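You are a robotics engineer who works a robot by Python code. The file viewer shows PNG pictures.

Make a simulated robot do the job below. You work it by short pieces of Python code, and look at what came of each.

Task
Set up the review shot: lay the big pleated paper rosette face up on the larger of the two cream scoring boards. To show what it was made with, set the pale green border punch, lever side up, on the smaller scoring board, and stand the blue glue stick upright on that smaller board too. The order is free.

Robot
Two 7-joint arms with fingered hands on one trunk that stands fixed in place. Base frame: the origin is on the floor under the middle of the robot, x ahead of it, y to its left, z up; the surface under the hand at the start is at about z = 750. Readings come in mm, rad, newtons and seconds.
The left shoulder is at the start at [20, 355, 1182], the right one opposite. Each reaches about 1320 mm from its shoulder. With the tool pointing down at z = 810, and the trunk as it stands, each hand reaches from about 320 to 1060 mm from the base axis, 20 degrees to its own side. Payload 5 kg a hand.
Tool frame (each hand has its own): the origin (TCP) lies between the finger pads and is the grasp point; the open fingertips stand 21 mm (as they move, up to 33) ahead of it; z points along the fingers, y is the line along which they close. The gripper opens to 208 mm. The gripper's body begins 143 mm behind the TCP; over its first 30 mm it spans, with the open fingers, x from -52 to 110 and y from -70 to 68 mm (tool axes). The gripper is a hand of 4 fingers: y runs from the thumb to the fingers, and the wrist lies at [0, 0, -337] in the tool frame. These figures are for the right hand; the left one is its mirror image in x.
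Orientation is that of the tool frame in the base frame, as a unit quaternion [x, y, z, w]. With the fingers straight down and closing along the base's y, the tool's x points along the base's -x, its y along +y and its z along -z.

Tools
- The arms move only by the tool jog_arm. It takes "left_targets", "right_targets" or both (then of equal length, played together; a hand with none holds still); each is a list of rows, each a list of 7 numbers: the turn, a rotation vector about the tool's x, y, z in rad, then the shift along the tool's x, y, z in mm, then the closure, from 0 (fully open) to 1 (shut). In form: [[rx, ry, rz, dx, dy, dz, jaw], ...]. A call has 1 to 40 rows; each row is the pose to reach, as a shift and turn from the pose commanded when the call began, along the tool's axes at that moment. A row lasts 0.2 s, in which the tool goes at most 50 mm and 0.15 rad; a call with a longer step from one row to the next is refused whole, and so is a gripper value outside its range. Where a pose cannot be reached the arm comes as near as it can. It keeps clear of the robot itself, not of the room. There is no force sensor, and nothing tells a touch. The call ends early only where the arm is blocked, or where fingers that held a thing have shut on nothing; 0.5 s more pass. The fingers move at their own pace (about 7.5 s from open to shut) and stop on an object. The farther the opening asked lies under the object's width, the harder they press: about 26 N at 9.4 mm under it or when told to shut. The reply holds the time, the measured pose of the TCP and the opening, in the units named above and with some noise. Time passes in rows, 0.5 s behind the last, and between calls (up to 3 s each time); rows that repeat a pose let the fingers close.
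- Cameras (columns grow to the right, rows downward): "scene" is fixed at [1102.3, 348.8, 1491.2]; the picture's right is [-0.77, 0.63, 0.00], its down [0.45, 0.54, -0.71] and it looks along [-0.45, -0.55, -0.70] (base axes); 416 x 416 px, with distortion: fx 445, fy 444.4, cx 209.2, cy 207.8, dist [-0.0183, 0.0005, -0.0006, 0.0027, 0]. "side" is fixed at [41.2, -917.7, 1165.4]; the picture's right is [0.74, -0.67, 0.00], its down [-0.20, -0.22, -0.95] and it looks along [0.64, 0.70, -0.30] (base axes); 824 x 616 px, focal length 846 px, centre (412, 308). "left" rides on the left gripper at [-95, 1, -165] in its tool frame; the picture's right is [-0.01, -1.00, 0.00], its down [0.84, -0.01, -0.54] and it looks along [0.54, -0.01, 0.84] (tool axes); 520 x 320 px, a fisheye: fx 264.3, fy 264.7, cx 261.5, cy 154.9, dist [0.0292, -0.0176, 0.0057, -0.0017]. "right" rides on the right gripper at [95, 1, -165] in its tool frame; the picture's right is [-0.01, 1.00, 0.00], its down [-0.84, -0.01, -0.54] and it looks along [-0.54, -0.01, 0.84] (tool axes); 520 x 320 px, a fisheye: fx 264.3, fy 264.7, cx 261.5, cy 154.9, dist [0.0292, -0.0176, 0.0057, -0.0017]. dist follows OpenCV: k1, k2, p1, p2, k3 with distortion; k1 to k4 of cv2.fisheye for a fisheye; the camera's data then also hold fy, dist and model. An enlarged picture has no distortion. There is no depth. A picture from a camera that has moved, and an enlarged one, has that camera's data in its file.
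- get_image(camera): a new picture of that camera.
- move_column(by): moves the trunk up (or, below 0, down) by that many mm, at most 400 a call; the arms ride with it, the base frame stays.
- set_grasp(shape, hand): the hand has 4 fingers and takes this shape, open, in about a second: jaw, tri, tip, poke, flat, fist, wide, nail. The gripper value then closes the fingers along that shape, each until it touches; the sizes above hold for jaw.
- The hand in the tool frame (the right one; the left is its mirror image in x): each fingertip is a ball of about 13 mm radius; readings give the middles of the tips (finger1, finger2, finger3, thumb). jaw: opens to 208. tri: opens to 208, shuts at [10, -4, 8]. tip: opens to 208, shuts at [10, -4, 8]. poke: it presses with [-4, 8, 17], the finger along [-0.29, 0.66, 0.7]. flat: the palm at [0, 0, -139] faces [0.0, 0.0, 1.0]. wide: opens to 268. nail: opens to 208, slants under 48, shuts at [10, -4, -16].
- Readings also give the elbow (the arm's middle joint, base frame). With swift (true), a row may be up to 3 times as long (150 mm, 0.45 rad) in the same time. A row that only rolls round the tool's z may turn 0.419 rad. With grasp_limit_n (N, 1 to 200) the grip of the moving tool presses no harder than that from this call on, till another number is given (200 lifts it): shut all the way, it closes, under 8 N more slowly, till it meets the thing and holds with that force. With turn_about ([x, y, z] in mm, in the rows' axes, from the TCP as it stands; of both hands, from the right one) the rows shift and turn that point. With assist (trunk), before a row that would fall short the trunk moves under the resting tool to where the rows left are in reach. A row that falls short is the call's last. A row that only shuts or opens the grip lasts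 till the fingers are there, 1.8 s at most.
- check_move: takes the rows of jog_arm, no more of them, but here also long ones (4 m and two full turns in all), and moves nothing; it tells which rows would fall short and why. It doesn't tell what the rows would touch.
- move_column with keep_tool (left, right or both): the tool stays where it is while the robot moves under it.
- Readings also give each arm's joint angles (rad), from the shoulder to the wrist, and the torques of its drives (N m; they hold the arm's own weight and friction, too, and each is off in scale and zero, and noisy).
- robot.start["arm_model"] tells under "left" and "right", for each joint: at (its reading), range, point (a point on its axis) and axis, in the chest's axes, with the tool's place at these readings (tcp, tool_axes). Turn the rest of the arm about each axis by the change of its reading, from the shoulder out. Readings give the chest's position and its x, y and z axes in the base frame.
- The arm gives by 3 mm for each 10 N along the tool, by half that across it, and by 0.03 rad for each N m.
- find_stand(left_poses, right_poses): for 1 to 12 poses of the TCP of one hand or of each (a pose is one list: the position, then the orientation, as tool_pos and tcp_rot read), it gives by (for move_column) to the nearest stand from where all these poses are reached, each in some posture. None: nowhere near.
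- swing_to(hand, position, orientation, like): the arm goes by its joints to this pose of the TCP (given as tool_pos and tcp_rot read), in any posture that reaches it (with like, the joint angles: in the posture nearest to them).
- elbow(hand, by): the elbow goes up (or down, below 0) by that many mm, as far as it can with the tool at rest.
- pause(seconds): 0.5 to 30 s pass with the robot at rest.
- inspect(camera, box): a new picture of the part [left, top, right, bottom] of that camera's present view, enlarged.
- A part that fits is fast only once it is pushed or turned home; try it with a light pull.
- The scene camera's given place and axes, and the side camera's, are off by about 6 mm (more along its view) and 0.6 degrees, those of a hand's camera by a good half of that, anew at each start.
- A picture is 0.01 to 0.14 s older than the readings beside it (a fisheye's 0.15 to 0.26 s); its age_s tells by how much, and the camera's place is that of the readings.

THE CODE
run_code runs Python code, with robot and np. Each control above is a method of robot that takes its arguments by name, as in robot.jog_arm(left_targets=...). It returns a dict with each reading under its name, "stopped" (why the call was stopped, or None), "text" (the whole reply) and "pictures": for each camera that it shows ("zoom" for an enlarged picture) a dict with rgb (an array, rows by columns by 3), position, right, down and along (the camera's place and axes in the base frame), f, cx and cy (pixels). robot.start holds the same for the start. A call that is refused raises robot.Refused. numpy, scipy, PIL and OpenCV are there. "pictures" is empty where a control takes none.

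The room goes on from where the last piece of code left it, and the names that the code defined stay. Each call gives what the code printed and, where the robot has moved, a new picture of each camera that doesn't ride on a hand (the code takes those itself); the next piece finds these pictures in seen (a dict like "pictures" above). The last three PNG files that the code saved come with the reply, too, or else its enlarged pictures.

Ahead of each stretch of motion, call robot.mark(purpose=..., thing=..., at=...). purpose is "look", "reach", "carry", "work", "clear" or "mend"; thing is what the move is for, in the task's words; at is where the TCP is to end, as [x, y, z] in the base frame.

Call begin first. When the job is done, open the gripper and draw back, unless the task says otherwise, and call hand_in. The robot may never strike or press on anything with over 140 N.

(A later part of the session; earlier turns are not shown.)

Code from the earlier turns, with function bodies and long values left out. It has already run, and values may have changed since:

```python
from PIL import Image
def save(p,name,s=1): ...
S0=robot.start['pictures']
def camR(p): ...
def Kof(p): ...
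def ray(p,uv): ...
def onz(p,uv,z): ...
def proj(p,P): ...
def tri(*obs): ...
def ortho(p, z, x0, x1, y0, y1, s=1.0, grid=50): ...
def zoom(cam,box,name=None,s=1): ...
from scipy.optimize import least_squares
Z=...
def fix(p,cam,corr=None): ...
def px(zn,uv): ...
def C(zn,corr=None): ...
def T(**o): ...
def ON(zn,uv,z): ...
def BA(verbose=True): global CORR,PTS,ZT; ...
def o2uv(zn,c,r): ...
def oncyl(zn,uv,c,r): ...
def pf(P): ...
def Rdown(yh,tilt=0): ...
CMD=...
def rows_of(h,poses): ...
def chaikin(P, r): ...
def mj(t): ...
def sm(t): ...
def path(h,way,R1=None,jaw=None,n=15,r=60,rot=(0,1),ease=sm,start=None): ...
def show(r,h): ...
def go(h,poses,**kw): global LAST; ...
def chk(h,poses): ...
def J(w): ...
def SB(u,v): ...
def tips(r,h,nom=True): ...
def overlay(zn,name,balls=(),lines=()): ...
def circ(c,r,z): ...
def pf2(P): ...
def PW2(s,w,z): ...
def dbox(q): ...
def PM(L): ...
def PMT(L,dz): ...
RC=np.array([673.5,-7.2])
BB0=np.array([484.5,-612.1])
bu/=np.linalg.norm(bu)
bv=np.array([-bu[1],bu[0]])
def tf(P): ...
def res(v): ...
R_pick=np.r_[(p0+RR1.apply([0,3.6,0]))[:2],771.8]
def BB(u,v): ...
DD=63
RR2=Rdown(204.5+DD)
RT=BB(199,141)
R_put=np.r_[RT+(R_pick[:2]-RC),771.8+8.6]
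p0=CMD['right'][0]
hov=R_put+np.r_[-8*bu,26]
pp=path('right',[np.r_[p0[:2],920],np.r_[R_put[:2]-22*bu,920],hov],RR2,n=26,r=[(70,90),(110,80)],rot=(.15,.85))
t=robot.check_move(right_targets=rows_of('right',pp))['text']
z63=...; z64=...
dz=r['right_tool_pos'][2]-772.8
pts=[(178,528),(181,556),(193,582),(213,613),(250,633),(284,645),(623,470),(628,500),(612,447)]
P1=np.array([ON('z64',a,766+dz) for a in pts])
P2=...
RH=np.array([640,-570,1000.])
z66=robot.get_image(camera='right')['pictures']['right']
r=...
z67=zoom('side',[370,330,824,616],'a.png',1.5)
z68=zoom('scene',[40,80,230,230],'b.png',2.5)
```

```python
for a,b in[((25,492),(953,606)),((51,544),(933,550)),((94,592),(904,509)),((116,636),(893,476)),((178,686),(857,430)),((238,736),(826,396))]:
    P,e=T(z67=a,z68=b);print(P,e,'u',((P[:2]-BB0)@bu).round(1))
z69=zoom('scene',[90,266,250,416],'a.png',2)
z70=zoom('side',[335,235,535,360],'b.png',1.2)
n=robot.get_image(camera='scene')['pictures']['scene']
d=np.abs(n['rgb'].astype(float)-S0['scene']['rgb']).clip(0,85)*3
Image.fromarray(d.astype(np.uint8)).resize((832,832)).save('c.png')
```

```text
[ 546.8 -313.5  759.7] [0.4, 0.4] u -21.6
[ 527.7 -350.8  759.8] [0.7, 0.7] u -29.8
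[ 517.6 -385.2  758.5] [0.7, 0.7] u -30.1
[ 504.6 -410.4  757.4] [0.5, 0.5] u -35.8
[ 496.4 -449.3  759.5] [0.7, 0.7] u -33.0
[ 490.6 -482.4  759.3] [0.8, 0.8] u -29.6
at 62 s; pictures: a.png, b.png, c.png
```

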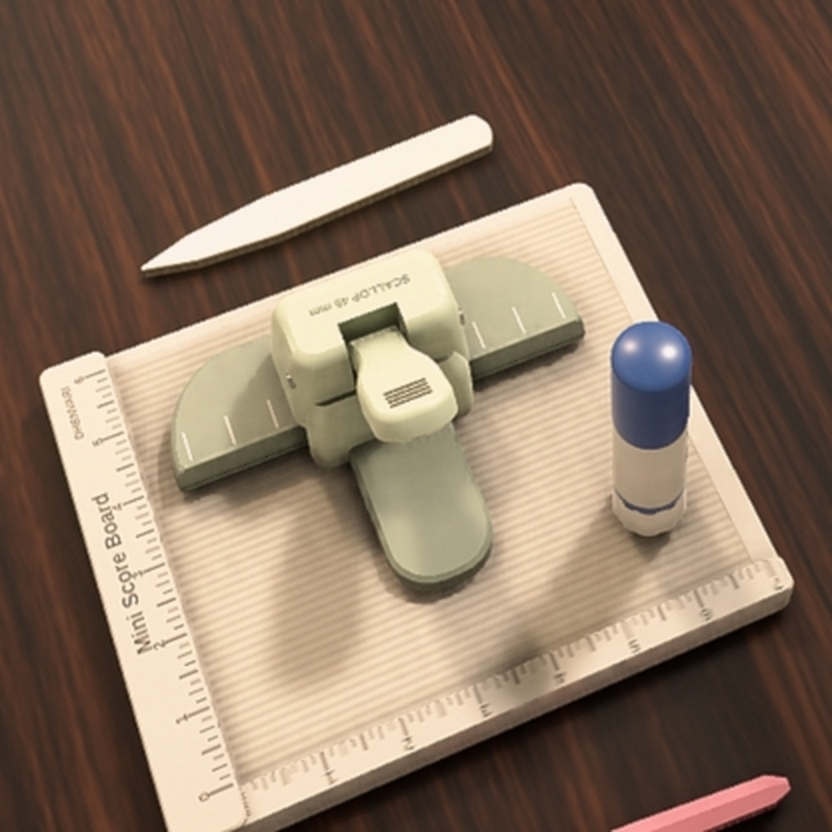

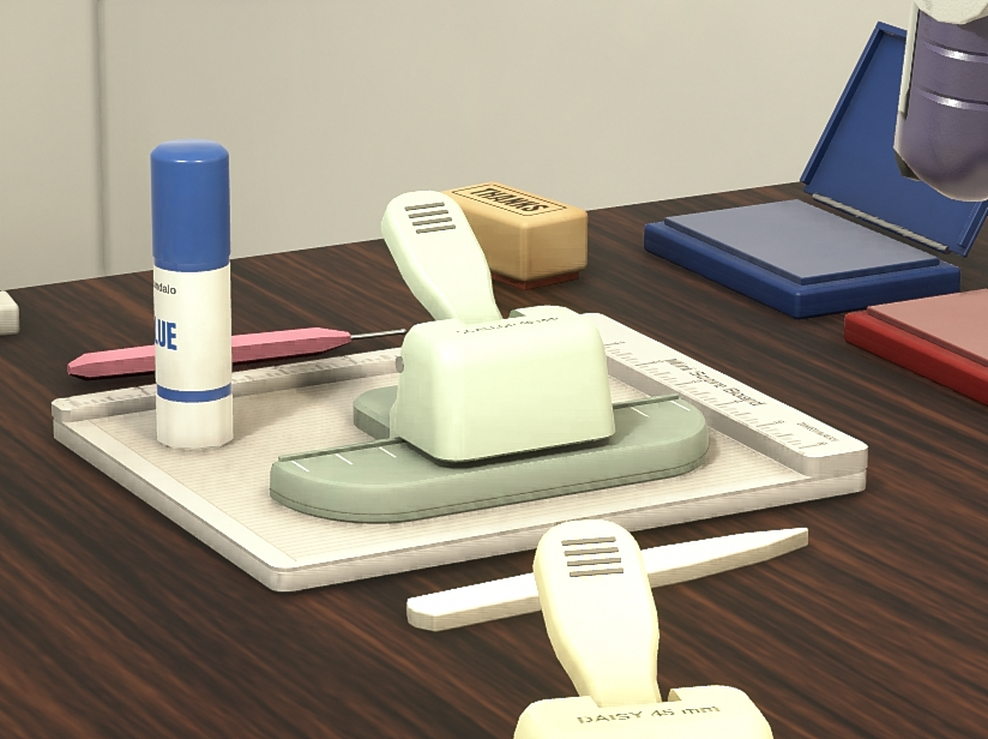

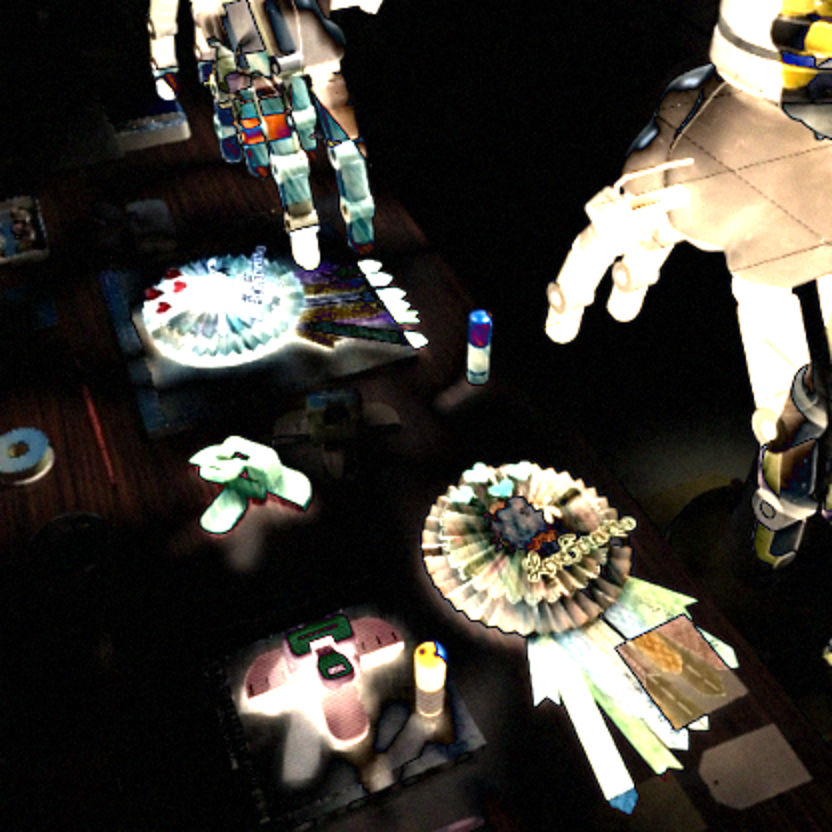

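Request:
hand_in()

```text
Handed in.
```

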